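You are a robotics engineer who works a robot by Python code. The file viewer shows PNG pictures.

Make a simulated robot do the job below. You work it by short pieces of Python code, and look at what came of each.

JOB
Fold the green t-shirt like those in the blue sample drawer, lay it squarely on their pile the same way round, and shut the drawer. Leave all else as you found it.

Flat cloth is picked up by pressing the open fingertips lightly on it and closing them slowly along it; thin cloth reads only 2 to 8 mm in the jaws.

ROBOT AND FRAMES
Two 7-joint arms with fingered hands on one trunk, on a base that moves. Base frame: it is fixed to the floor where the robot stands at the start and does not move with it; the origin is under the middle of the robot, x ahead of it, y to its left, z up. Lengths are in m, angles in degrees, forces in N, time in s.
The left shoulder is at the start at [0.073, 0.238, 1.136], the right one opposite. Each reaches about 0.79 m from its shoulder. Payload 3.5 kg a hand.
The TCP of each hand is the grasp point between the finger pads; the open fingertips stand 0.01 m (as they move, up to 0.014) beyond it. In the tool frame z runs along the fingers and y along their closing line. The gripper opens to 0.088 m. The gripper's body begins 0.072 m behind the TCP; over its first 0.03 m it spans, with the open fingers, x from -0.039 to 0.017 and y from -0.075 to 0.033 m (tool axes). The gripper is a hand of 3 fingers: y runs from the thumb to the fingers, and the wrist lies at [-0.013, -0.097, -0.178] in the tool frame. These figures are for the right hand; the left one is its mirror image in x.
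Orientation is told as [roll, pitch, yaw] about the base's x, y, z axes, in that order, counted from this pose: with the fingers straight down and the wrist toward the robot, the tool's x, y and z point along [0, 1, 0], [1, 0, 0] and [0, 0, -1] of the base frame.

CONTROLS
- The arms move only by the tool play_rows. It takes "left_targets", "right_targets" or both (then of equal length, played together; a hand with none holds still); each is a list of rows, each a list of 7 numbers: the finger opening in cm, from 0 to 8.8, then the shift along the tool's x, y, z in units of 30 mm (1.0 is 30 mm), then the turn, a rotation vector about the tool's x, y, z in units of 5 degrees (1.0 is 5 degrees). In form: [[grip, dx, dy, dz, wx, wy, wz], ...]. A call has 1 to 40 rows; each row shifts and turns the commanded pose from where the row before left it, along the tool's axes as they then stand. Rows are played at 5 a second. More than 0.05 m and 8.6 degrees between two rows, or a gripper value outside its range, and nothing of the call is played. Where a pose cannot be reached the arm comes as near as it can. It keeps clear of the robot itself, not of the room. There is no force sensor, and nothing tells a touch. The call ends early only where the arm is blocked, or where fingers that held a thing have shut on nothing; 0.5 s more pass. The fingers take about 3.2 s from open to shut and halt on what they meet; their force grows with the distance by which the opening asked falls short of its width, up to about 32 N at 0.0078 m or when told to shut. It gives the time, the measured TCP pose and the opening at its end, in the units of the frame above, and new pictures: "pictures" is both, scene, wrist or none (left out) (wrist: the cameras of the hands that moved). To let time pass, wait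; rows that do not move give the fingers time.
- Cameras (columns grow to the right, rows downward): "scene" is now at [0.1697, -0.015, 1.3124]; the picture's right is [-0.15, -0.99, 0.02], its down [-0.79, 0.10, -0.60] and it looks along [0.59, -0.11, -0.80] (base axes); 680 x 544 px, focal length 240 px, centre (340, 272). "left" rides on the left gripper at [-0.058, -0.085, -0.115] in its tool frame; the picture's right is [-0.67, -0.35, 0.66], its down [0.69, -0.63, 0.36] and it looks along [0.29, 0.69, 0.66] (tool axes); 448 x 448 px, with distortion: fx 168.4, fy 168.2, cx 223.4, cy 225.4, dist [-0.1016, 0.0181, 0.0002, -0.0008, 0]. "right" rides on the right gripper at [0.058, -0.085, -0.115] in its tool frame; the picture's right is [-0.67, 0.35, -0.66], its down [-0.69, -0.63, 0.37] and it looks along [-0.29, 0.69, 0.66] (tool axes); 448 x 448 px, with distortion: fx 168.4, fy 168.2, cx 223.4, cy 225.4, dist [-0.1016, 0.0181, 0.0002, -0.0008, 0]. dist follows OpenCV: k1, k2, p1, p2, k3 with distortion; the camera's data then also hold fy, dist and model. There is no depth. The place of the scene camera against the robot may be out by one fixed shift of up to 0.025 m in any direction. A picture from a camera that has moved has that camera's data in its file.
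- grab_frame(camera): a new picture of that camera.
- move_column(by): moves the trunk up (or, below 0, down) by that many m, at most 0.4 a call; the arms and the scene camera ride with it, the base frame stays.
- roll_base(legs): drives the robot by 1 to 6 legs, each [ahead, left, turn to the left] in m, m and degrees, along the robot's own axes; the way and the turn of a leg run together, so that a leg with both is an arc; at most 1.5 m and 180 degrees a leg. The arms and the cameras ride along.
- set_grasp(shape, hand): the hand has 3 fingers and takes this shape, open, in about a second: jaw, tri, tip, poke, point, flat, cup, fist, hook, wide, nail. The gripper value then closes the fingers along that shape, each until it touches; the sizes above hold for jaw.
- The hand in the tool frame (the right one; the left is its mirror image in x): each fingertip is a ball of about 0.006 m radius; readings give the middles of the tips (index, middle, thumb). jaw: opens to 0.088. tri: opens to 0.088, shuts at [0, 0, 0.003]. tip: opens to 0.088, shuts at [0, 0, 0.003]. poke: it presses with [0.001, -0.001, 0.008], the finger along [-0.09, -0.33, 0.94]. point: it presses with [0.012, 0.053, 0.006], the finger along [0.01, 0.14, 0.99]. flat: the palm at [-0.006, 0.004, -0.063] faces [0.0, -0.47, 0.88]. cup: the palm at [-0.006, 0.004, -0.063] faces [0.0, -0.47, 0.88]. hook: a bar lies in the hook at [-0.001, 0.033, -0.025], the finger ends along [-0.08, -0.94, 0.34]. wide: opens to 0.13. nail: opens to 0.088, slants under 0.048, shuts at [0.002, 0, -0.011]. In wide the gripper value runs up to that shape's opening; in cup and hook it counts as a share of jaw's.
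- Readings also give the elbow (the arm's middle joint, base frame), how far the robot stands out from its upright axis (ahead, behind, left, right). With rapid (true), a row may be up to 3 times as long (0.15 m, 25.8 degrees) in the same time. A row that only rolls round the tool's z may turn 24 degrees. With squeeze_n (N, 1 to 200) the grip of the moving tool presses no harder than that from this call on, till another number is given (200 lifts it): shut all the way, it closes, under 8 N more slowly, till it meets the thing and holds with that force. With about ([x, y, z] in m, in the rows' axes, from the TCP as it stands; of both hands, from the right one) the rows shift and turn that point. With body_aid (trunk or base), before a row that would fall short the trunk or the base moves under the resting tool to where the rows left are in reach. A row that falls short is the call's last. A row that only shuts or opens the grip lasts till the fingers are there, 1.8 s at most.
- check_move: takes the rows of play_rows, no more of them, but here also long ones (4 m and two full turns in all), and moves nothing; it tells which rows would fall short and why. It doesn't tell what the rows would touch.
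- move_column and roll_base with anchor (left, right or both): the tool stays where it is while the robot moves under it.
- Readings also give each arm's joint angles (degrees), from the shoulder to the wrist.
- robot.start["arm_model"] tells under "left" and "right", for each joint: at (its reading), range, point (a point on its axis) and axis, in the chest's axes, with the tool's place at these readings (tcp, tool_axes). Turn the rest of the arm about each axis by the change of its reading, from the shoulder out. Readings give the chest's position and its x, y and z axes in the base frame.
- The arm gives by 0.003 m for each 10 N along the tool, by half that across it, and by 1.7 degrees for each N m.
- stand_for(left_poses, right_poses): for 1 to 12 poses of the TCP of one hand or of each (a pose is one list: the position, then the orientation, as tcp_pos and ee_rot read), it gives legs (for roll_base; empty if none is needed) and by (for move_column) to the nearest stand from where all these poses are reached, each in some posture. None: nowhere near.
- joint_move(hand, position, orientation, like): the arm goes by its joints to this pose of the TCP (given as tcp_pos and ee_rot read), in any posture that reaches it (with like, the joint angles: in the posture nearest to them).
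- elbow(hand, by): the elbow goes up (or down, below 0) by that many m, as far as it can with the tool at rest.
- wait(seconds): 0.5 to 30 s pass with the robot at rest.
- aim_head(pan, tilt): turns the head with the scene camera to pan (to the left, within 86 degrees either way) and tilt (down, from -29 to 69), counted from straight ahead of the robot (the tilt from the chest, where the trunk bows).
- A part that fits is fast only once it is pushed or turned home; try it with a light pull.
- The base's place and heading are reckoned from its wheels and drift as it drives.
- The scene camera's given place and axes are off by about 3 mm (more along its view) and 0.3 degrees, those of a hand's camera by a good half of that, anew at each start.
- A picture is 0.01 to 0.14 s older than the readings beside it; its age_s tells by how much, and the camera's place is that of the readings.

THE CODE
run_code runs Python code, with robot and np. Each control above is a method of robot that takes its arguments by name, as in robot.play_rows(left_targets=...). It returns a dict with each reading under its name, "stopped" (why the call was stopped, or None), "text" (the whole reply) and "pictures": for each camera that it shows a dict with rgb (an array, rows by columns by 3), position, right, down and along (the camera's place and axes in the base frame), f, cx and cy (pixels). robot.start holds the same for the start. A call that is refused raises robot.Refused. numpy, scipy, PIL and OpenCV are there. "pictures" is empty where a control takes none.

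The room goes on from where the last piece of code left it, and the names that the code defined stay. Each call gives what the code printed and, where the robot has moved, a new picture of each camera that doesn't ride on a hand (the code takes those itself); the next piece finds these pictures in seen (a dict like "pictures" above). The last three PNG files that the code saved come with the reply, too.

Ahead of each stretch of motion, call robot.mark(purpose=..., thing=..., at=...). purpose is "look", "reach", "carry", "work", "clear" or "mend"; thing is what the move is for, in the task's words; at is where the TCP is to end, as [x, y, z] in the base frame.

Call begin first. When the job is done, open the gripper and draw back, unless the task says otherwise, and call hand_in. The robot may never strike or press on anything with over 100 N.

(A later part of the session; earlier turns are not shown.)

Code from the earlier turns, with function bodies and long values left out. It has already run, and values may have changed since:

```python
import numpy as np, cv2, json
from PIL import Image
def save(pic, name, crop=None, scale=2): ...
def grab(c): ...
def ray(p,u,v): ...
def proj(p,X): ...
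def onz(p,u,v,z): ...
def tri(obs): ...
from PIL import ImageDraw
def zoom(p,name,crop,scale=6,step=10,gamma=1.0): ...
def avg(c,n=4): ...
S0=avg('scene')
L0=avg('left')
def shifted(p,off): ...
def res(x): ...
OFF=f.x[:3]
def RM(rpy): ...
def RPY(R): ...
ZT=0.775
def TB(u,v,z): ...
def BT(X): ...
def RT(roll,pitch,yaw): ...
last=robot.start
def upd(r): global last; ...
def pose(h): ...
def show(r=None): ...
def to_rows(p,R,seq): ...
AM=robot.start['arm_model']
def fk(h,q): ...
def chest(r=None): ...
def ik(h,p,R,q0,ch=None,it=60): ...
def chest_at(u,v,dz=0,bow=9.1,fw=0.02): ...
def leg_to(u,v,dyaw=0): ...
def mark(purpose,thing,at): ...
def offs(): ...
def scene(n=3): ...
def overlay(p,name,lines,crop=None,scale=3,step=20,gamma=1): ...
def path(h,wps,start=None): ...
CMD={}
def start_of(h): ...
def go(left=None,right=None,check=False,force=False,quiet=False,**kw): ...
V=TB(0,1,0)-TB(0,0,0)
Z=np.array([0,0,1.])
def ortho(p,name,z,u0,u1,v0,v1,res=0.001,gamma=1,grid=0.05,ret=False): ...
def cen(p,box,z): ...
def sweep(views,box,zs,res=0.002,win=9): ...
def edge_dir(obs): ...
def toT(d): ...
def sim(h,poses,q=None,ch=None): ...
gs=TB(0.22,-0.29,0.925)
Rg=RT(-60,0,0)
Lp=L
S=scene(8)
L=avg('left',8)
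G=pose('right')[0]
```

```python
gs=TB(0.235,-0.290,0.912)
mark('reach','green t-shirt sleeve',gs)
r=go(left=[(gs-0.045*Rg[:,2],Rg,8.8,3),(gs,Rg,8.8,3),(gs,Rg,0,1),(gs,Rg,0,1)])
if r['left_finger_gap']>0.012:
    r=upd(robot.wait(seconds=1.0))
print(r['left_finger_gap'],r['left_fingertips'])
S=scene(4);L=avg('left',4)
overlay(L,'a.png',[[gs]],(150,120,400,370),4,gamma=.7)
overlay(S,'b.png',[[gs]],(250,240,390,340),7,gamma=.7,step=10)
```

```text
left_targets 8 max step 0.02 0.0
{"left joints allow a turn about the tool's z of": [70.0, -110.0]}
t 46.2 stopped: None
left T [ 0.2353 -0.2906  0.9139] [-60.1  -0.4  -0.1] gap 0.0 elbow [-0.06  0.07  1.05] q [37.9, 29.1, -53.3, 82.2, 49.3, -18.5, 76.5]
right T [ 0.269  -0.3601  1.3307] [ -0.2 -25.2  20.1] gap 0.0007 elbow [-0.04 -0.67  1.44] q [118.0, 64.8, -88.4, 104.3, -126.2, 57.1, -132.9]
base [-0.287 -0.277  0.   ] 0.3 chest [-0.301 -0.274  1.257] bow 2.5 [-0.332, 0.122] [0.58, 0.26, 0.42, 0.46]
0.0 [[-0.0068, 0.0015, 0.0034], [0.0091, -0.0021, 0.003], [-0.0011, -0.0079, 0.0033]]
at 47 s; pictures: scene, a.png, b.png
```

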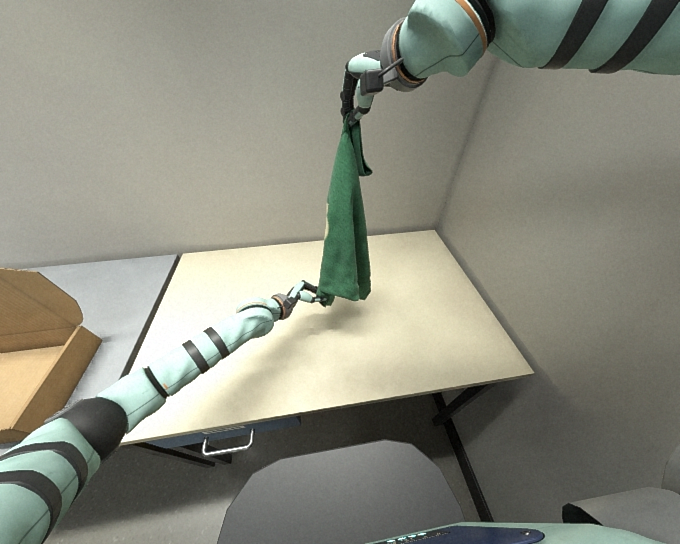

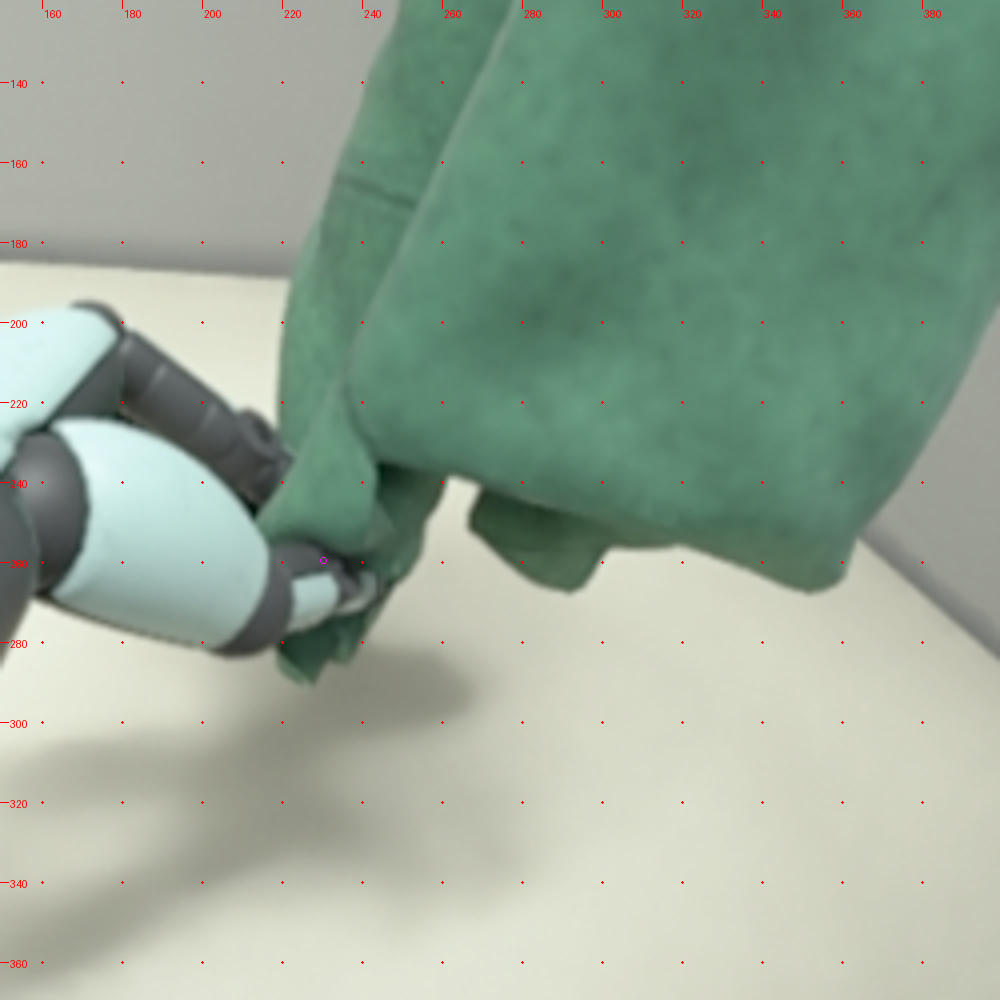

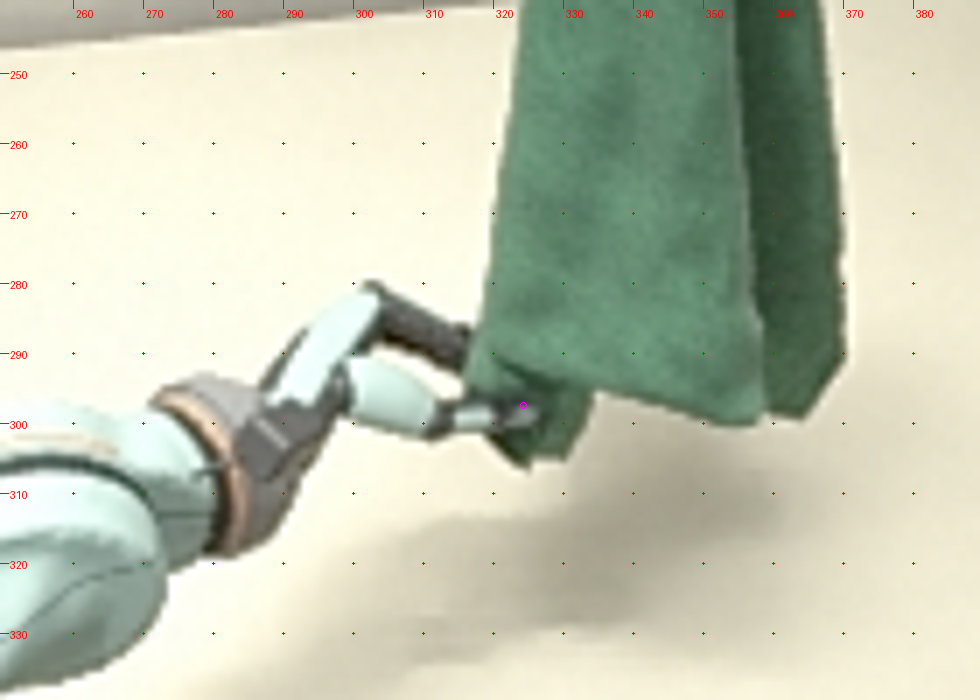

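```python
mark('work','green t-shirt',TB(0.28,-0.065,1.19))
r=go(left=[(TB(0.26,-0.14,1.03),RT(-50,-5,0),0,6),(TB(0.28,-0.065,1.19),RT(-35,-10,-10),0,6)],
     right=[(TB(0.275,-0.43,1.28),RT(5,-20,15),0,6),(TB(0.28,-0.475,1.19),RT(15,-10,10),0,6)])
S=scene(6);L=avg('left',4);R_=avg('right',4)
zoom(S,'a.png',(170,110,490,390),3.5,gamma=.8,step=20)
save(L,'b.png');save(R_,'c.png')
```

```text
left_targets 12 max step 0.035 2.9
right_targets 12 max step 0.019 2.3
{"left joints allow a turn about the tool's z of": [90.0, -120.0], "right joints allow a turn about the tool's z of": [160.0, -10.0]}
t 49.9 stopped: None
left T [ 0.2795 -0.0644  1.1924] [-35.  -10.1 -10.1] gap 0.0 elbow [-0.07  0.21  1.29] q [69.6, 75.1, -56.3, 95.2, 115.4, -44.6, 41.4]
right T [ 0.2789 -0.4742  1.1896] [14.9 -9.7  9.8] gap 0.0007 elbow [-0.06 -0.73  1.37] q [98.5, 76.1, -89.3, 102.2, -107.6, 44.3, -141.1]
base [-0.287 -0.277  0.   ] 0.3 chest [-0.301 -0.274  1.257] bow 2.5 [-0.332, 0.122] [0.6, 0.26, 0.55, 0.53]
at 52 s; pictures: scene, a.png, b.png, c.png
```

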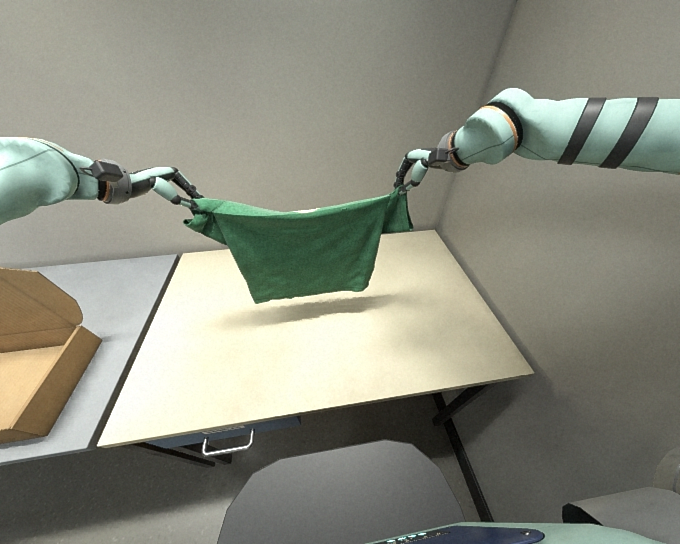

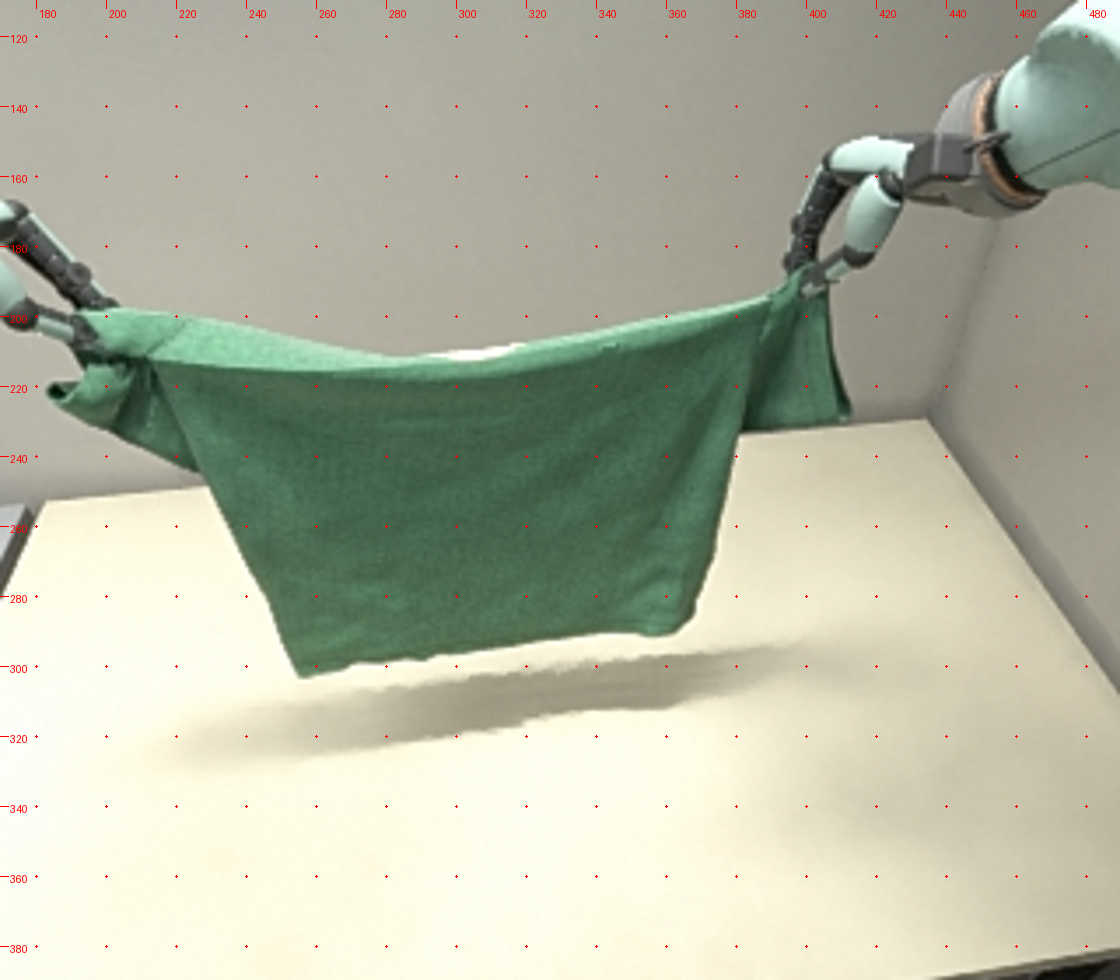

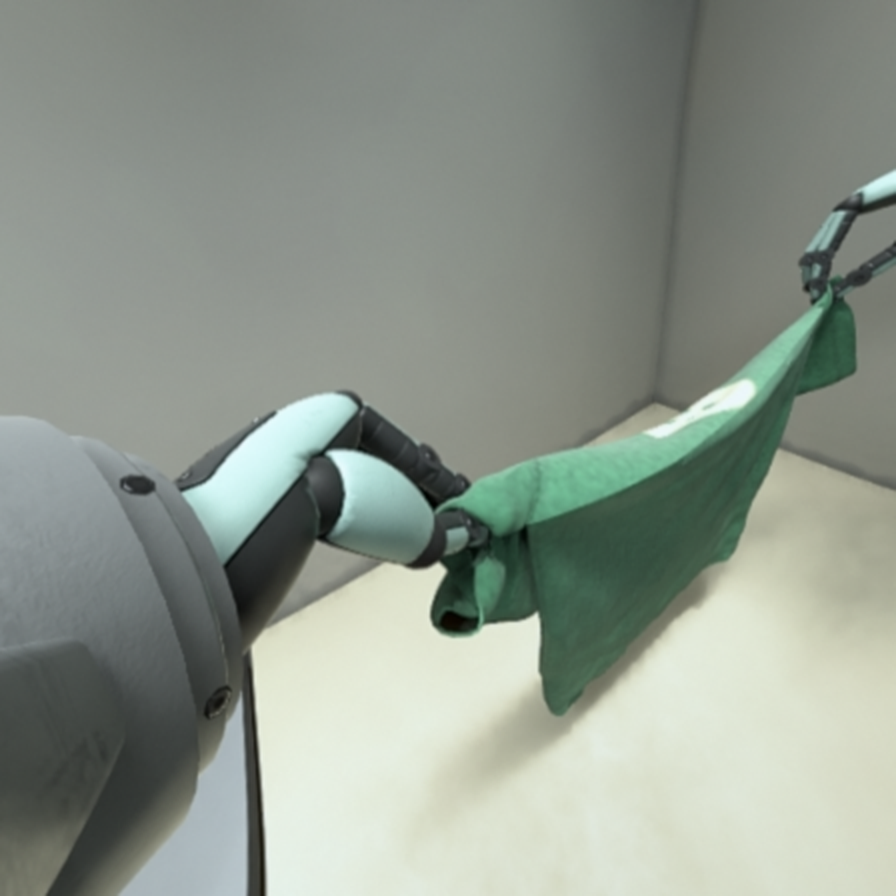

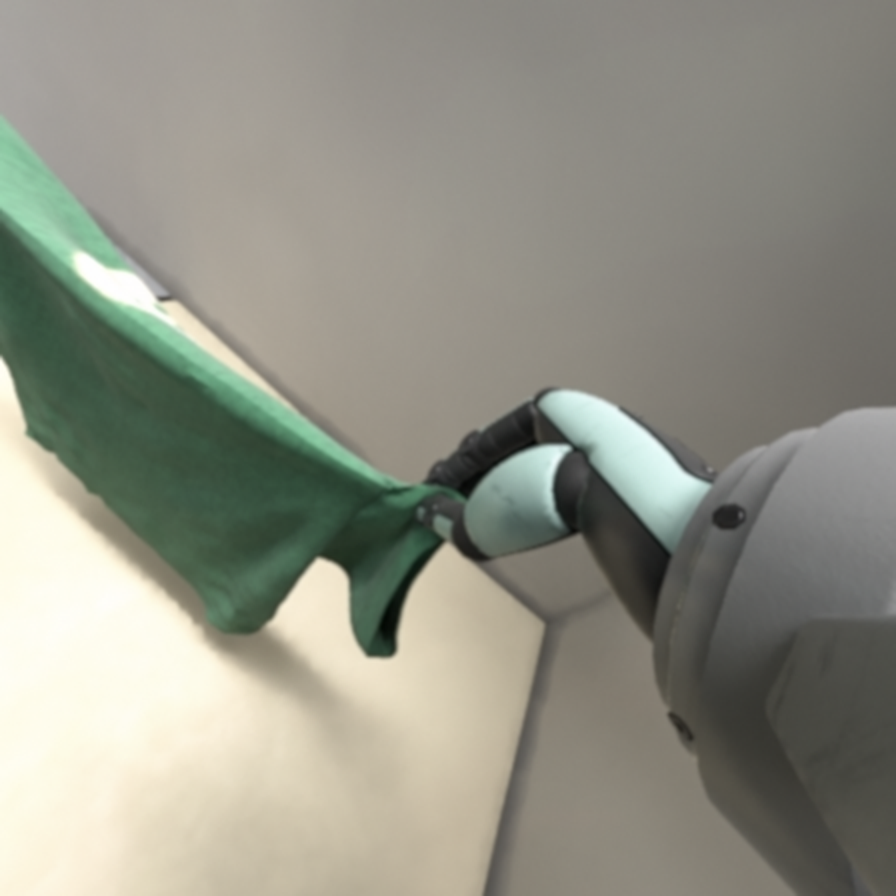

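```python
for k,obs in {'hemL':[(S,255,302.5),(L,280,357)],'hemR':[(S,366,288),(L,366,280),(R_,124,316)],'pitL':[(S,213,212),(L,263,262)],'pitR':[(S,390,194),(R_,197,245)],'sleeveR':[(S,412,227),(R_,197,327),(L,428,187)],'print':[(S,304,210),(R_,60,143),(L,355,204)]}.items():
    X,e=tri(obs);print(k,BT(X),e)
def two(wl): 
    return wl
vL,vR=-0.065,-0.475
way=[(0.40,1.17,6,-25),(0.475,1.11,4,-30),(0.47,1.07,2,-30),(0.40,0.97,4,-25),(0.29,0.86,5,-15),(0.19,0.805,5,-5)]
WL=[(TB(u,vL,z),RT(-35,p,-10),0,n) for u,z,n,p in way]
WR=[(TB(u,vR,z),RT(15,p*0.7,10),0,n) for u,z,n,p in way]
sim('left',[(w[0],w[1]) for w in WL]);sim('right',[(w[0],w[1]) for w in WR])
go(left=WL,right=WR,check=True)
```

```text
hemL [ 0.2502 -0.0981  0.904 ] [0.0004, 0.0004]
hemR [ 0.2684 -0.4176  0.8756] [0.0099, 0.018, 0.0087]
pitL [ 0.2618 -0.0861  1.1857] [0.0004, 0.0004]
pitR [ 0.2862 -0.4524  1.1819] [0.0025, 0.0025]
sleeveR [ 0.251  -0.5072  1.1116] [0.0045, 0.0059, 0.0091]
print [ 0.2746 -0.2605  1.1649] [0.0024, 0.0003, 0.0027]
left [ 0.4   -0.065  1.17 ] [ 67  52 -46  62 120 -40   6] err 0.000 elbow [-0.    0.14  1.22]
left [ 0.475 -0.065  1.11 ] [ 79  25 -25   4 134 -54 -40] err 0.022 elbow [0.04 0.03 1.21]
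left [ 0.47  -0.065  1.07 ] [ 75  23 -20   4 132 -53 -46] err 0.025 elbow [0.04 0.02 1.19]
left [ 0.4   -0.065  0.97 ] [ 168  -10   22    4  150 -126 -170] err 1.170 elbow [-0.22 -0.26  1.5 ]
left [ 0.29  -0.065  0.86 ] [ 168   58   -5    4   99 -122 -170] err 1.151 elbow [-0.23  0.07  1.57]
left [ 0.19  -0.065  0.805] [ 167   -5  -90    4   48   11 -154] err 1.277 elbow [-0.2  -0.25  1.51]
right [ 0.4   -0.475  1.17 ] [  91   58  -86   69  -94   33 -161] err 0.000 elbow [ 0.01 -0.67  1.32]
right [ 0.475 -0.475  1.11 ] [  80   33  -58   26  -89   38 -170] err 0.118 elbow [ 0.05 -0.57  1.24]
right [ 0.47  -0.475  1.07 ] [  76   32  -55   27  -89   35 -170] err 0.120 elbow [ 0.05 -0.58  1.22]
right [ 0.4   -0.475  0.97 ] [  64   44  -68   57 -108   22 -166] err 0.000 elbow [ 0.01 -0.65  1.18]
right [ 0.29  -0.475  0.86 ] [  47   48  -65   76 -143   25 -136] err 0.000 elbow [-0.05 -0.69  1.12]
right [ 0.19  -0.475  0.805] [  34   51  -62   90 -158   32 -129] err 0.000 elbow [-0.1  -0.72  1.09]
left_targets 26 max step 0.034 2.5
right_targets 26 max step 0.034 1.4
left hand would fall short: row 9, 10 (row 9: the arm is stretched; short by 0.005 m and 0.0 degrees; another posture of the arm reaches the last pose; with body_aid the robot looks for a place from which the rows are in reach)
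right hand would fall short: row 8, 9, 10 (row 8: joint 7 at its end (1 is at the shoulder); short by 0.014 m and 0.0 degrees; another posture of the arm reaches the last pose; with body_aid the robot looks for a place from which the rows are in reach)
left fingertips at the last pose, as now bent (base frame): [[0.893, -0.082, 0.807], [0.895, -0.069, 0.798], [0.887, -0.075, 0.804]]
right fingertips at the last pose, as now bent (base frame): [[0.83, -0.469, 0.803], [0.828, -0.481, 0.801], [0.822, -0.474, 0.805]]
NOT PLAYED
at 52 s; pictures: scene
```

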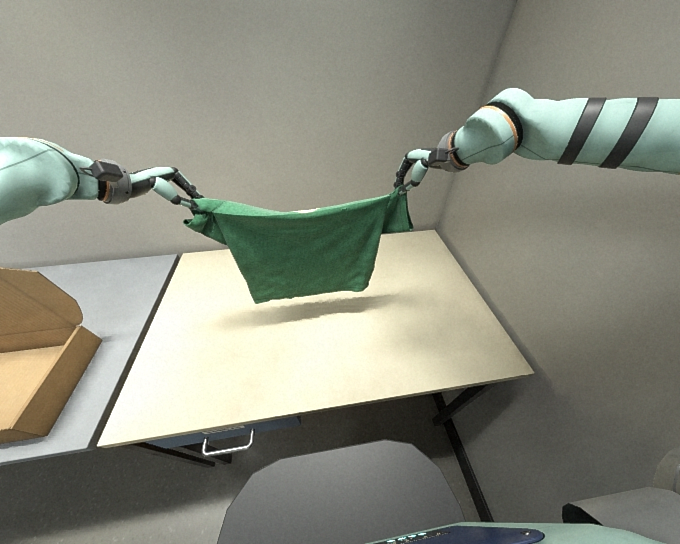

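```python
mark('carry','green t-shirt',TB(0.19,vL,0.805))
r=upd(robot.move_column(by=-0.13,anchor='both'));CMD.clear();show()
way=[(0.40,1.16,6,-25),(0.485,1.105,4,-30),(0.48,1.065,2,-30),(0.41,0.97,4,-25),(0.30,0.865,5,-15),(0.195,0.805,6,-5)]
WL=[(TB(u,vL,z),RT(-30,p,-5),0,n) for u,z,n,p in way]
WR=[(TB(u,vR,z),RT(10,p*0.9,3),0,n) for u,z,n,p in way]
sim('left',[(w[0],w[1]) for w in WL]);sim('right',[(w[0],w[1]) for w in WR])
go(left=WL,right=WR,check=True)
```

```text
t 54.7 stopped: None
left T [ 0.2786 -0.0651  1.1929] [-35.1 -10.1 -10.1] gap 0.0 elbow [-0.05  0.21  1.21] q [90.4, 83.4, -52.2, 96.6, 126.5, -61.8, 53.3]
right T [ 0.2788 -0.4744  1.1908] [14.9 -9.8  9.8] gap 0.0007 elbow [-0.05 -0.73  1.27] q [119.3, 82.6, -83.0, 100.7, -99.1, 65.1, -154.3]
base [-0.287 -0.277  0.   ] 0.3 chest [-0.263 -0.274  1.127] bow 9.7 [-0.202, 0.252] [0.6, 0.26, 0.55, 0.53]
left [ 0.4   -0.065  1.16 ] [ 87  68 -54  80 102 -44  43] err 0.000 elbow [0.01 0.17 1.17]
left [ 0.485 -0.065  1.105] [ 84  50 -49  53 108 -38  14] err 0.000 elbow [0.06 0.1  1.13]
left [ 0.48  -0.065  1.065] [ 80  51 -49  56 106 -33  12] err 0.000 elbow [0.05 0.11 1.11]
left [ 0.41  -0.065  0.97 ] [ 69  62 -58  79  87 -21  35] err 0.000 elbow [0.01 0.17 1.09]
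left [ 0.3   -0.065  0.865] [ 52  68 -56 100  58 -23  65] err 0.000 elbow [-0.05  0.21  1.05]
left [ 0.195 -0.065  0.805] [ 36  72 -52 114  50 -30  77] err 0.000 elbow [-0.1   0.23  1.04]
right [ 0.4   -0.475  1.16 ] [ 113   68  -87   85 -118   49 -139] err 0.000 elbow [ 0.01 -0.69  1.25]
right [ 0.485 -0.475  1.105] [ 104   55  -86   62 -115   35 -143] err 0.000 elbow [ 0.06 -0.64  1.21]
right [ 0.48  -0.475  1.065] [ 101   55  -87   66 -124   32 -134] err 0.000 elbow [ 0.06 -0.65  1.19]
right [ 0.41  -0.475  0.97 ] [  91   63  -87   88 -149   37 -110] err 0.000 elbow [ 0.03 -0.69  1.16]
right [ 0.3   -0.475  0.865] [  72   68  -79  108 -162   49 -106] err 0.012 elbow [-0.   -0.73  1.11]
right [ 0.195 -0.475  0.805] [  56   71  -71  122 -162   60 -109] err 0.041 elbow [-0.05 -0.76  1.07]
left_targets 27 max step 0.033 2.8
right_targets 27 max step 0.033 2.6
right hand would fall short: row 22, 23, 24, 25, 26 (row 22: joint 5 at its end (1 is at the shoulder); short by 0.016 m and 1.0 degrees; another posture of the arm reaches the last pose; with body_aid the robot looks for a place from which the rows are in reach)
left fingertips at the last pose, as now bent (base frame): [[0.9, -0.082, 0.803], [0.9, -0.068, 0.796], [0.893, -0.075, 0.801]]
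right fingertips at the last pose, as now bent (base frame): [[0.837, -0.472, 0.801], [0.834, -0.484, 0.8], [0.829, -0.476, 0.804]]
NOT PLAYED
at 56 s; pictures: scene
```

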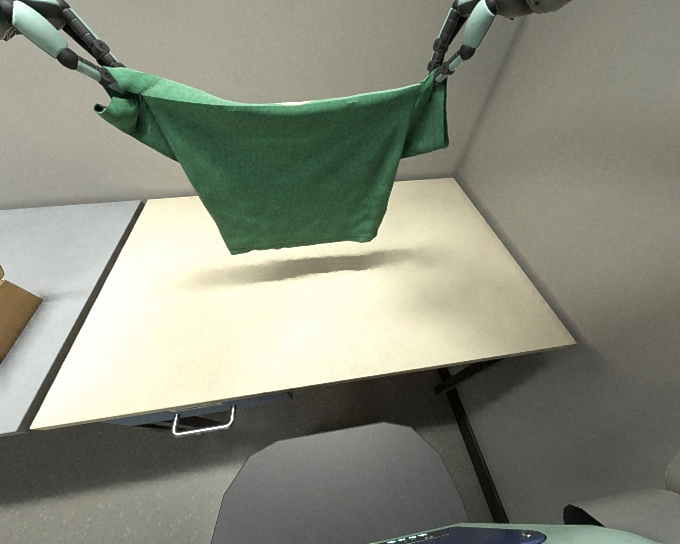

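```python
show()
S=shifted(S0,OFF)
print('box',[BT(onz(S,*a,ZT)).round(2) for a in [(190,221),(211,181),(95,221)]])
print('lid',BT(tri([(S,208,131),(L0,139,165)])[0]).round(2))
# mirror of the left start posture for the right arm
ch0=chest(robot.start);rng=np.random.default_rng(0);rg=np.array(AM['right']['range'])
sol=set()
for i in range(30):
    q0=np.r_[53.9,54.3,-47.7,113.8,rng.uniform(-160,160,3)]
    q,e,el=ik('right',np.array([0.5302,-0.1824,0.8701]),RM([0,0,0]),q0,ch0)
    if e<1e-3 and abs(q[2]+47.7)<15: sol.add(tuple((q/10).round().astype(int)*10))
print([tuple(map(int,s)) for s in sol])
for ro,pe,ya in ((10,8,3),(20,0,10),(25,5,0),(0,10,15),(20,10,20)):
    ps=[-22,-25,-25,-15,(pe-5)/2,pe]
    WR=[(TB(u,vR,z),RT(ro,p,ya),0,n) for (u,z,n,_),p in zip(way,ps)]
    print('---',ro,pe,ya);sim('right',[(w[0],w[1]) for w in WR][1:])
    c=robot.check_move(right_targets=to_rows(*pose('right'),path('right',WR)));print(c['text'].split('\n')[0])
```

```text
t 54.7 stopped: None
left T [ 0.2786 -0.0651  1.1929] [-35.1 -10.1 -10.1] gap 0.0 elbow [-0.05  0.21  1.21] q [90.4, 83.4, -52.2, 96.6, 126.5, -61.8, 53.3]
right T [ 0.2788 -0.4744  1.1908] [14.9 -9.8  9.8] gap 0.0007 elbow [-0.05 -0.73  1.27] q [119.3, 82.6, -83.0, 100.7, -99.1, 65.1, -154.3]
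base [-0.287 -0.277  0.   ] 0.3 chest [-0.263 -0.274  1.127] bow 9.7 [-0.202, 0.252] [0.6, 0.26, 0.55, 0.53]
box [array([0.05, 0.38, 0.78]), array([0.28, 0.39, 0.78]), array([0.03, 0.67, 0.78])]
lid [0.52 0.48 0.84]
[(40, 40, -30, 110, 60, -100, 80), (60, 60, -50, 110, 70, -90, 90), (50, 50, -40, 110, 60, -100, 90)]
--- 10 8 3
right [ 0.485 -0.475  1.105] [ 105   54  -86   60 -112   37 -148] err 0.000 elbow [ 0.06 -0.64  1.21]
right [ 0.48  -0.475  1.065] [ 101   55  -87   64 -118   33 -139] err 0.000 elbow [ 0.06 -0.64  1.19]
right [ 0.41  -0.475  0.97 ] [  96   61  -91   83 -130   38 -125] err 0.000 elbow [ 0.04 -0.68  1.18]
right [ 0.3   -0.475  0.865] [  90   66  -96   99 -131   45 -119] err 0.000 elbow [ 0.02 -0.71  1.16]
right [ 0.195 -0.475  0.805] [  83   71  -98  116 -147   50 -105] err 0.000 elbow [-0.   -0.73  1.14]
every row is in reach
--- 20 0 10
right [ 0.485 -0.475  1.105] [  94   51  -64   50  -90   41 -170] err 0.054 elbow [ 0.07 -0.64  1.17]
right [ 0.48  -0.475  1.065] [  90   52  -65   55  -90   36 -170] err 0.040 elbow [ 0.06 -0.65  1.15]
right [ 0.41  -0.475  0.97 ] [  83   62  -74   76 -100   33 -159] err 0.000 elbow [ 0.03 -0.7   1.13]
right [ 0.3   -0.475  0.865] [  76   69  -81   97 -118   33 -136] err 0.000 elbow [-0.   -0.73  1.12]
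right [ 0.195 -0.475  0.805] [  62   75  -79  116 -148   35 -112] err 0.000 elbow [-0.05 -0.77  1.1 ]
right hand would fall short: row 8, 9, 10 (row 8: joint 7 at its end (1 is at the shoulder); short by 0.008 m and 0.0 degrees; another posture of the arm reaches the last pose; with body_aid the robot looks for a place from which the rows are in reach)
--- 25 5 0
right [ 0.485 -0.475  1.105] [  99   55  -78   58  -93   31 -159] err 0.000 elbow [ 0.06 -0.65  1.19]
right [ 0.48  -0.475  1.065] [  95   56  -80   62  -96   25 -152] err 0.000 elbow [ 0.06 -0.66  1.17]
right [ 0.41  -0.475  0.97 ] [  91   64  -87   81 -114   25 -126] err 0.000 elbow [ 0.03 -0.7   1.16]
right [ 0.3   -0.475  0.865] [  82   70  -90   99 -125   30 -112] err 0.000 elbow [ 0.   -0.73  1.14]
right [ 0.195 -0.475  0.805] [  69   76  -87  116 -150   35  -94] err 0.000 elbow [-0.04 -0.76  1.11]
every row is in reach
--- 0 10 15
right [ 0.485 -0.475  1.105] [ 104   53  -85   58 -104   37 -167] err 0.000 elbow [ 0.06 -0.63  1.21]
right [ 0.48  -0.475  1.065] [ 101   54  -87   62 -110   32 -158] err 0.000 elbow [ 0.06 -0.64  1.19]
right [ 0.41  -0.475  0.97 ] [  97   60  -92   81 -124   37 -141] err 0.000 elbow [ 0.04 -0.68  1.18]
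right [ 0.3   -0.475  0.865] [  94   64  -99   97 -128   46 -136] err 0.000 elbow [ 0.03 -0.69  1.17]
right [ 0.195 -0.475  0.805] [  88   67 -103  114 -143   53 -122] err 0.000 elbow [ 0.02 -0.71  1.15]
every row is in reach
--- 20 10 20
right [ 0.485 -0.475  1.105] [  95   41  -46   25  -87   59 -170] err 0.184 elbow [ 0.09 -0.59  1.16]
right [ 0.48  -0.475  1.065] [  87   43  -43   35  -89   55 -170] err 0.166 elbow [ 0.08 -0.61  1.13]
right [ 0.41  -0.475  0.97 ] [  76   57  -58   67  -90   44 -170] err 0.074 elbow [ 0.04 -0.69  1.1 ]
right [ 0.3   -0.475  0.865] [  71   65  -70   88  -99   45 -170] err 0.001 elbow [ 0.   -0.72  1.1 ]
right [ 0.195 -0.475  0.805] [  64   72  -76  107 -113   42 -151] err 0.000 elbow [-0.03 -0.75  1.09]
right hand would fall short: row 5, 6, 7, 8, 9 (row 5: joint 7 at its end (1 is at the shoulder); short by 0.022 m and 3.0 degrees; another posture of the arm reaches the last pose; with body_aid the robot looks for a place from which the rows are in reach)
at 56 s; pictures: scene
```

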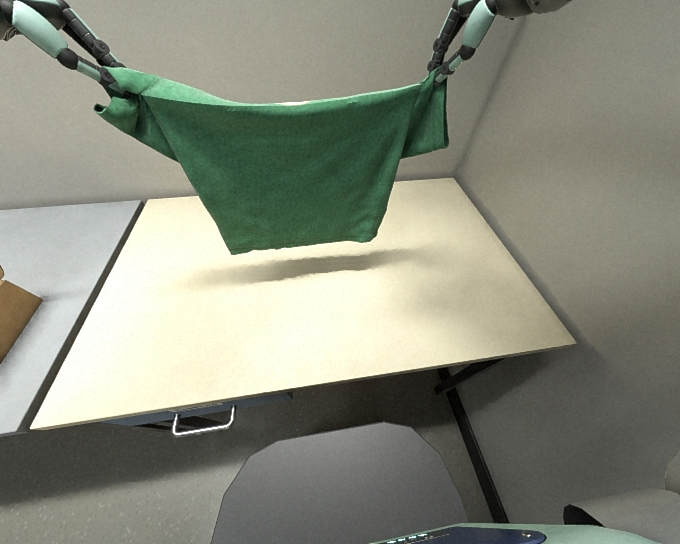

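```python
mark('carry','green t-shirt',TB(0.195,-0.005,0.805))
r=upd(robot.roll_base(legs=[[0,0.06,0]]));CMD.clear();show()
dv=BT(last['robot x, y, heading'][:2])[1]+0.277
vL,vR=-0.062+dv,-0.478+dv
ps=[-22,-25,-25,-15,1.5,8]
WL=[(TB(u,vL,z),RT(-30,p,-5),0,n) for u,z,n,p in way]
WR=[(TB(u,vR,z),RT(10,p,3),0,n) for (u,z,n,_),p in zip(way,ps)]
r=go(left=WL,right=WR)
S=scene(6);L=avg('left',3);R_=avg('right',3)
ortho(S,'a.png',0.782,-0.02,0.62,-0.58,0.14,res=0.0007)
save(L,'b.png');save(R_,'c.png')
```

```text
t 57.1 stopped: None
left T [ 0.2791 -0.0037  1.1912] [-35.2 -10.1 -10. ] gap 0.0 elbow [-0.05  0.27  1.21] q [90.3, 83.3, -52.2, 96.6, 126.5, -61.7, 53.2]
right T [ 0.2791 -0.4129  1.1906] [14.9 -9.8  9.9] gap 0.0007 elbow [-0.05 -0.67  1.27] q [119.1, 82.6, -82.9, 100.8, -99.0, 64.9, -154.2]
base [-0.286 -0.212  0.   ] 0.2 chest [-0.263 -0.213  1.127] bow 9.7 [-0.205, 0.25] [0.6, 0.26, 0.55, 0.53]
left_targets 27 max step 0.033 2.8
right_targets 27 max step 0.033 3.3
{"left joints allow a turn about the tool's z of": [10.0, -80.0], "right joints allow a turn about the tool's z of": [340.0, -30.0]}
t 64.5 stopped: None
left T [0.1938 0.0015 0.8047] [-29.8  -5.1  -5.2] gap 0.0 elbow [-0.11  0.29  1.03] q [32.2, 72.3, -46.8, 114.7, 53.4, -30.8, 72.1]
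right T [ 0.1948 -0.4156  0.8053] [10.   8.   3.1] gap 0.0007 elbow [-0.01 -0.68  1.13] q [80.3, 71.3, -94.9, 116.9, -148.0, 51.8, -107.1]
base [-0.286 -0.212  0.   ] 0.2 chest [-0.264 -0.216  1.127] bow 9.7 [-0.205, 0.25] [0.53, 0.26, 0.58, 0.54]
at 65 s; pictures: scene, a.png, b.png, c.png
```

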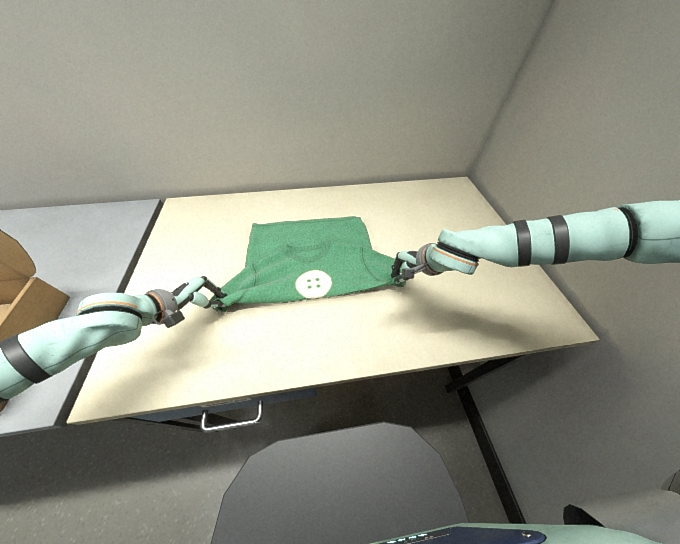

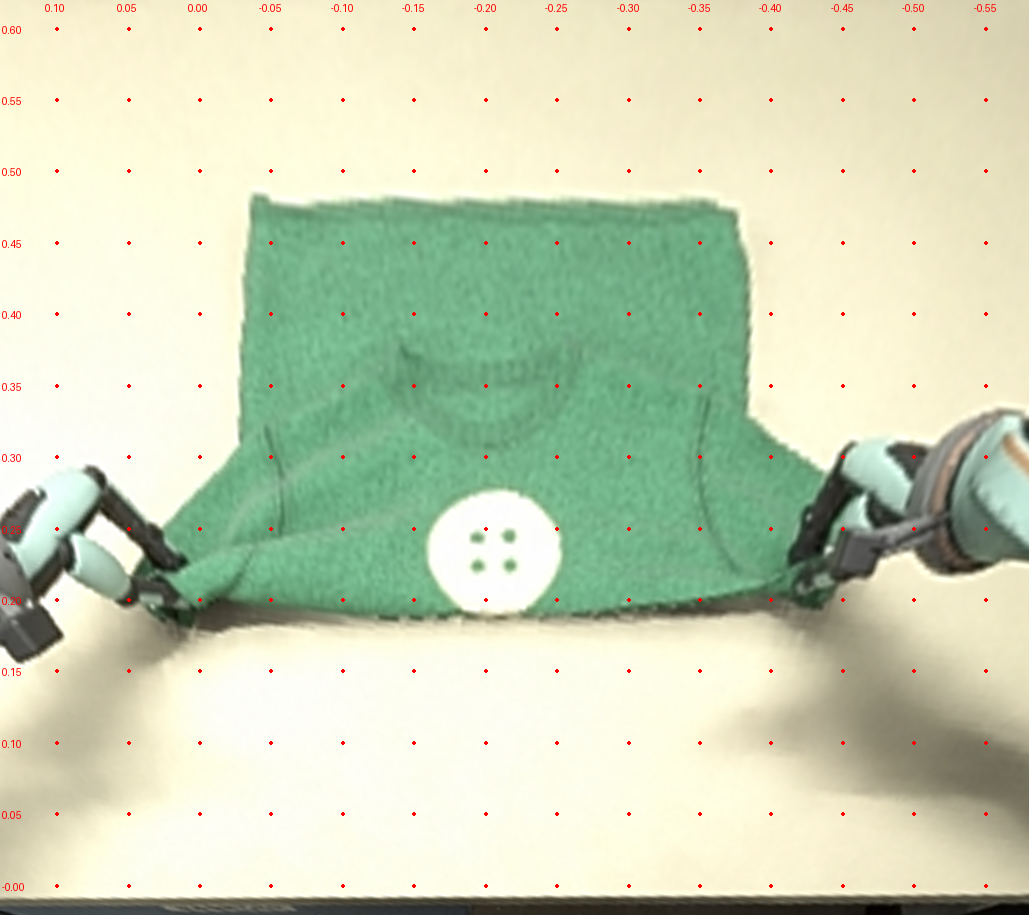

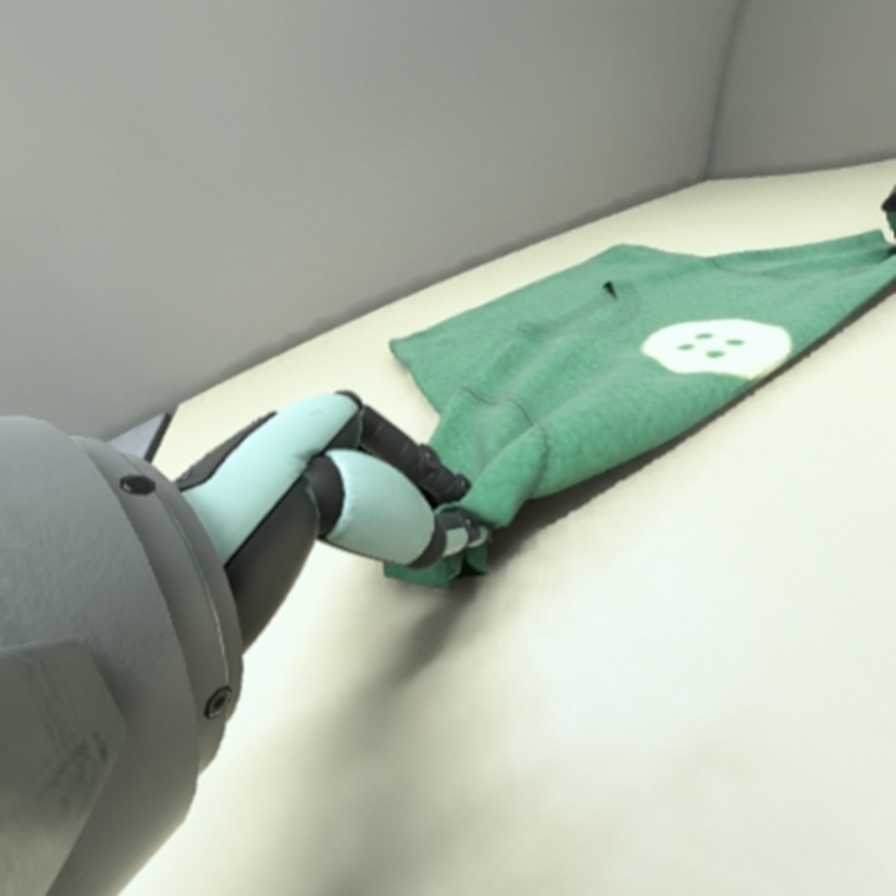

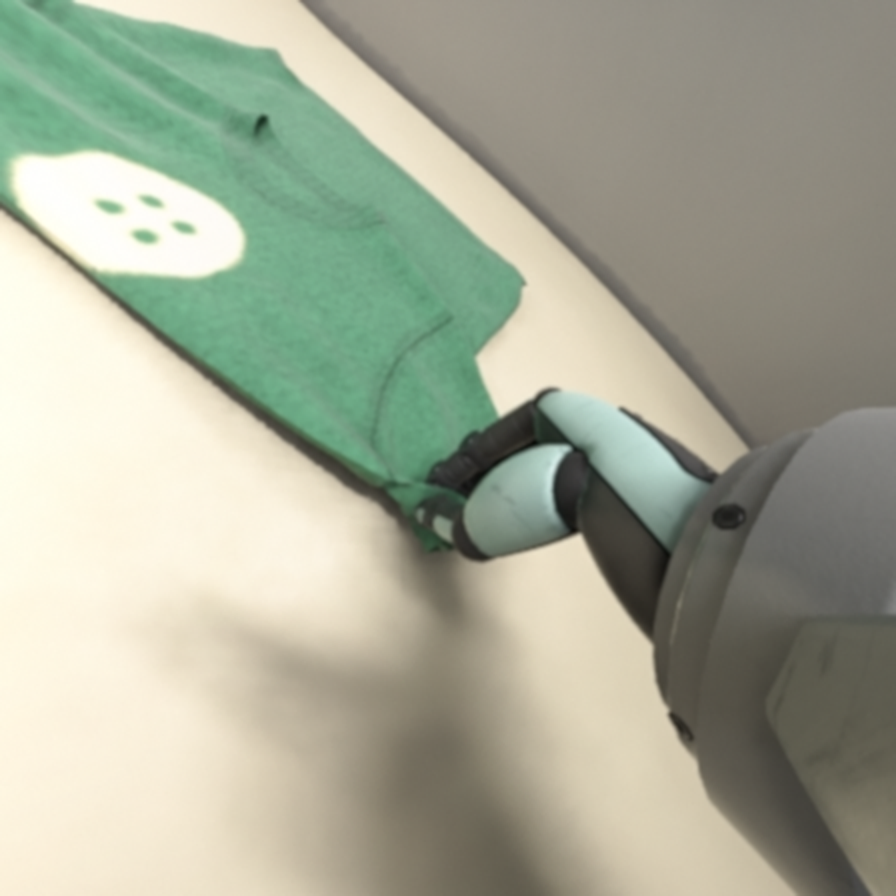

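```python
pL,RL=start_of('left');pR,RR=start_of('right')
mark('clear','green t-shirt sleeves',TB(0.24,0.0,0.93))
r=go(left=[(pL-0.008*Z+0.004*V,RL,0,1),(pL-0.008*Z+0.004*V,RL,3.5,1),(pL-0.008*Z+0.004*V,RL,3.5,1),(pL+0.04*Z+0.02*V,RL,4,3),(TB(0.25,-0.02,0.93),RT(-10,-10,0),4,4)],
     right=[(pR-0.010*Z-0.002*V,RR,0,1),(pR-0.010*Z-0.002*V,RR,3.5,1),(pR-0.010*Z-0.002*V,RR,3.5,1),(pR+0.04*Z-0.01*V,RR,4,3),(TB(0.23,-0.42,0.93),RT(10,3,0),4,4)])
S=scene(8);L=avg('left',4);R_=avg('right',4)
ortho(S,'a.png',0.782,-0.02,0.62,-0.58,0.14,res=0.0007)
save(L,'b.png');save(R_,'c.png')
```

```text
left_targets 10 max step 0.036 5.5
right_targets 10 max step 0.027 1.5
{"left joints allow a turn about the tool's z of": [290.0, -50.0], "right joints allow a turn about the tool's z of": [340.0, -30.0]}
t 68.8 stopped: None
left T [ 0.2495 -0.0219  0.9289] [ -9.7 -10.1  -0.1] gap 0.04 elbow [-0.04  0.26  1.07] q [56.4, 68.1, -46.9, 122.5, 61.7, -78.0, 94.6]
right T [ 0.2299 -0.4225  0.929 ] [10.   3.2 -0. ] gap 0.04 elbow [-0.02 -0.69  1.2 ] q [95.1, 79.0, -91.8, 119.8, -133.8, 58.5, -116.1]
base [-0.286 -0.212  0.   ] 0.2 chest [-0.263 -0.216  1.127] bow 9.7 [-0.205, 0.25] [0.59, 0.26, 0.54, 0.54]
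at 69 s; pictures: scene, a.png, b.png, c.png
```

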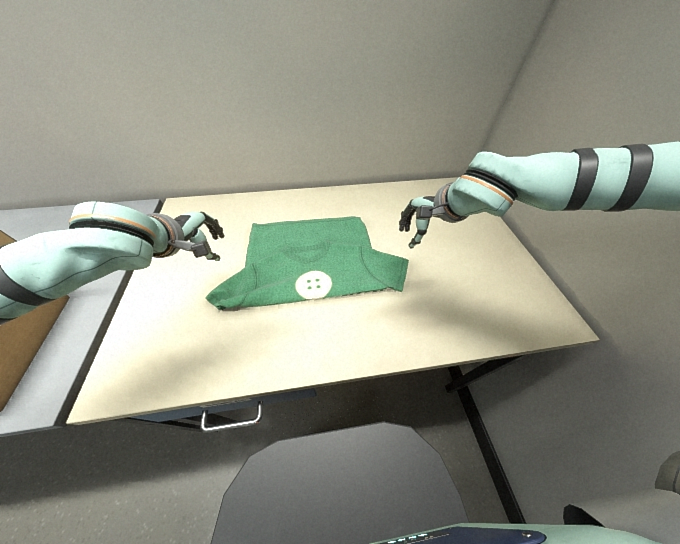

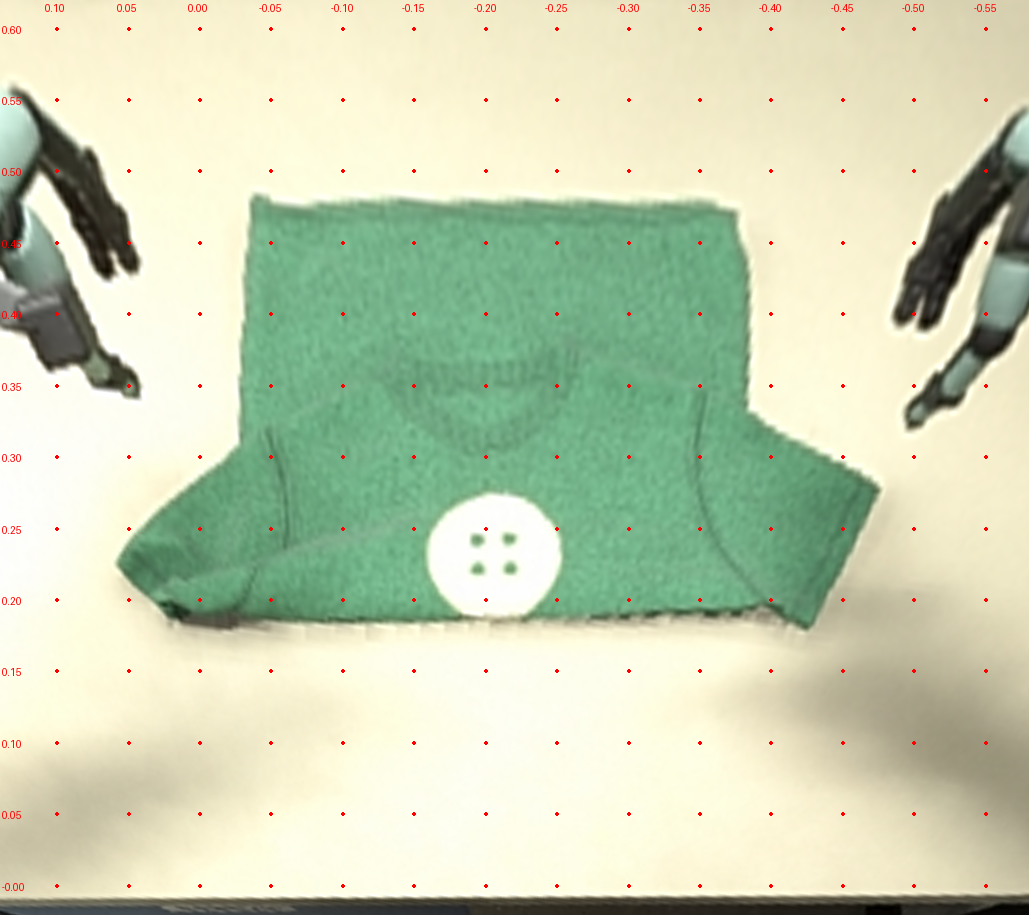

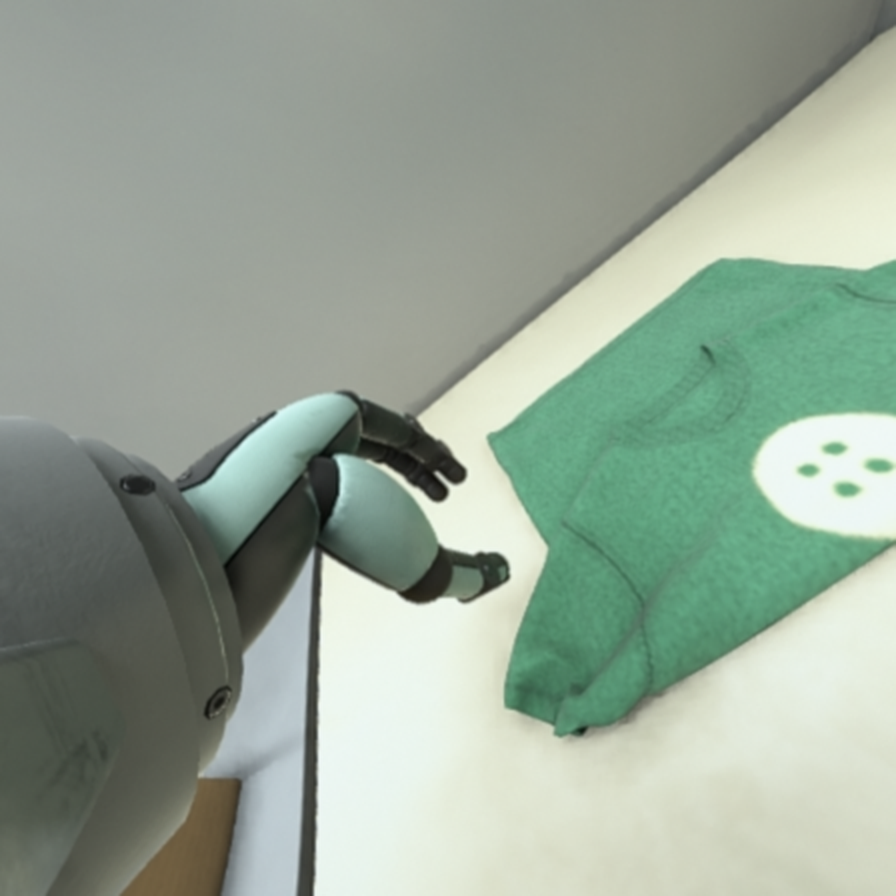

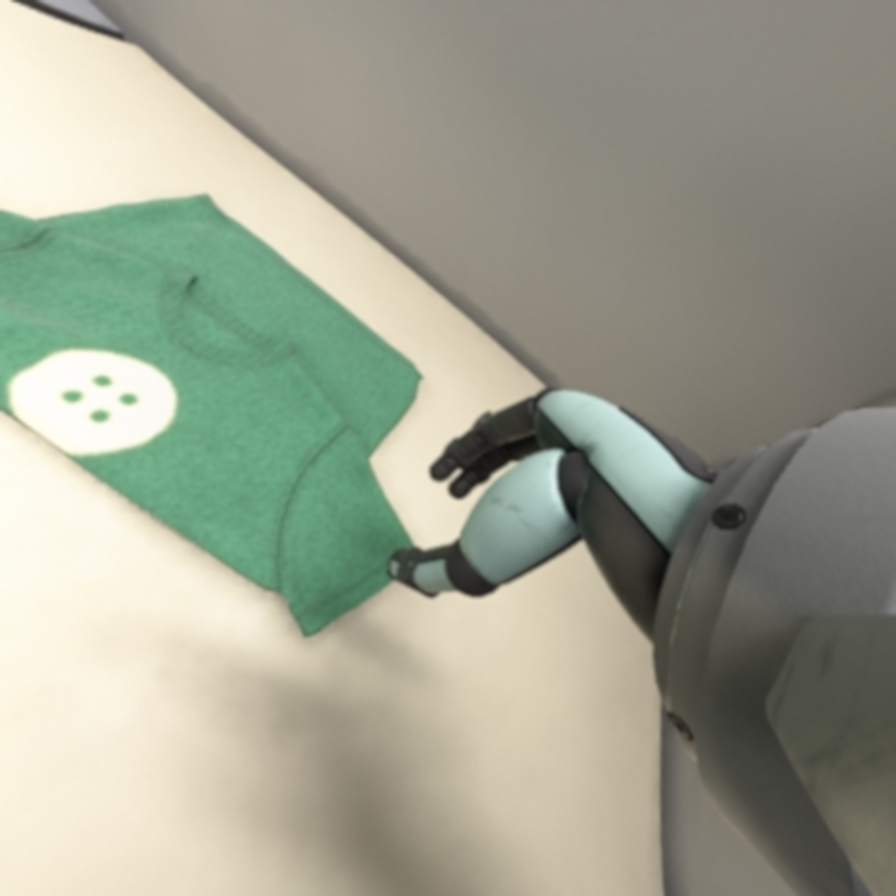

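```python
S=scene(10);L=avg('left',10);R_=avg('right',10)
def enh(p,name,z,box,res=0.0005,lo=60,hi=190):
    a,us,vs=ortho(p,None,z,*box,res=res,ret=True)
    g=a.astype(np.float32).mean(2);g=cv2.GaussianBlur(g,(0,0),0.001/res)
    m=(a[...,1].astype(int)-a[...,0]>20);md=np.median(g[m]) if m.any() else 128
    g=np.clip((g-md)*5+140,0,255).astype(np.uint8)
    im=Image.fromarray(g).convert('RGB');d=ImageDraw.Draw(im);u0,u1,v0,v1=box;grid=0.05
    gu=np.arange(np.ceil(u0/grid),np.floor(u1/grid)+1)*grid;gv=np.arange(np.ceil(v0/grid),np.floor(v1/grid)+1)*grid
    for u in gu:
        d.text((2,(u1-u)/res-5),'%.2f'%u,fill=(255,0,0))
        for v in gv:
            x=(v1-v)/res;y=(u1-u)/res;d.ellipse([x-1.5,y-1.5,x+1.5,y+1.5],fill=(255,0,0))
    for v in gv:d.text(((v1-v)/res-12,2),'%.2f'%v,fill=(255,0,0))
    im.save(name)
box=(0.15,0.52,-0.5,0.08)
enh(S,'a.png',0.785,box);enh(L,'b.png',0.785,box);enh(R_,'c.png',0.785,box)
for k,obs in {'print':[(L,421,234),(R_,50.3,199),(S,313.3,284.3)],'hemL':[(L,244,219),(R_,103.5,98),(S,251.5,223)],'hemR':[(L,361,130),(R_,210,188.5),(S,361,217.5)],'neckL':[(L,306,217),(R_,96,140)]}.items():
    X,e=tri(obs);X2,e2=tri(obs[:2]);print(k,BT(X),e,BT(X2),e2)
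```

```text
print [ 0.2245 -0.2068  0.7892] [0.0018, 0.0015, 0.0012] [ 0.2244 -0.2076  0.789 ] [0.0015, 0.0015]
hemL [ 0.4816 -0.0362  0.7798] [0.0038, 0.0008, 0.0035] [ 0.4795 -0.0383  0.7798] [0.002, 0.002]
hemR [ 0.4598 -0.3747  0.7864] [0.002, 0.0015, 0.003] [ 0.4586 -0.3733  0.786 ] [0.0008, 0.0008]
neckL [ 0.3679 -0.1379  0.7771] [0.0019, 0.0019] [ 0.3679 -0.1379  0.7771] [0.0019, 0.0019]
at 69 s; pictures: a.png, b.png, c.png
```

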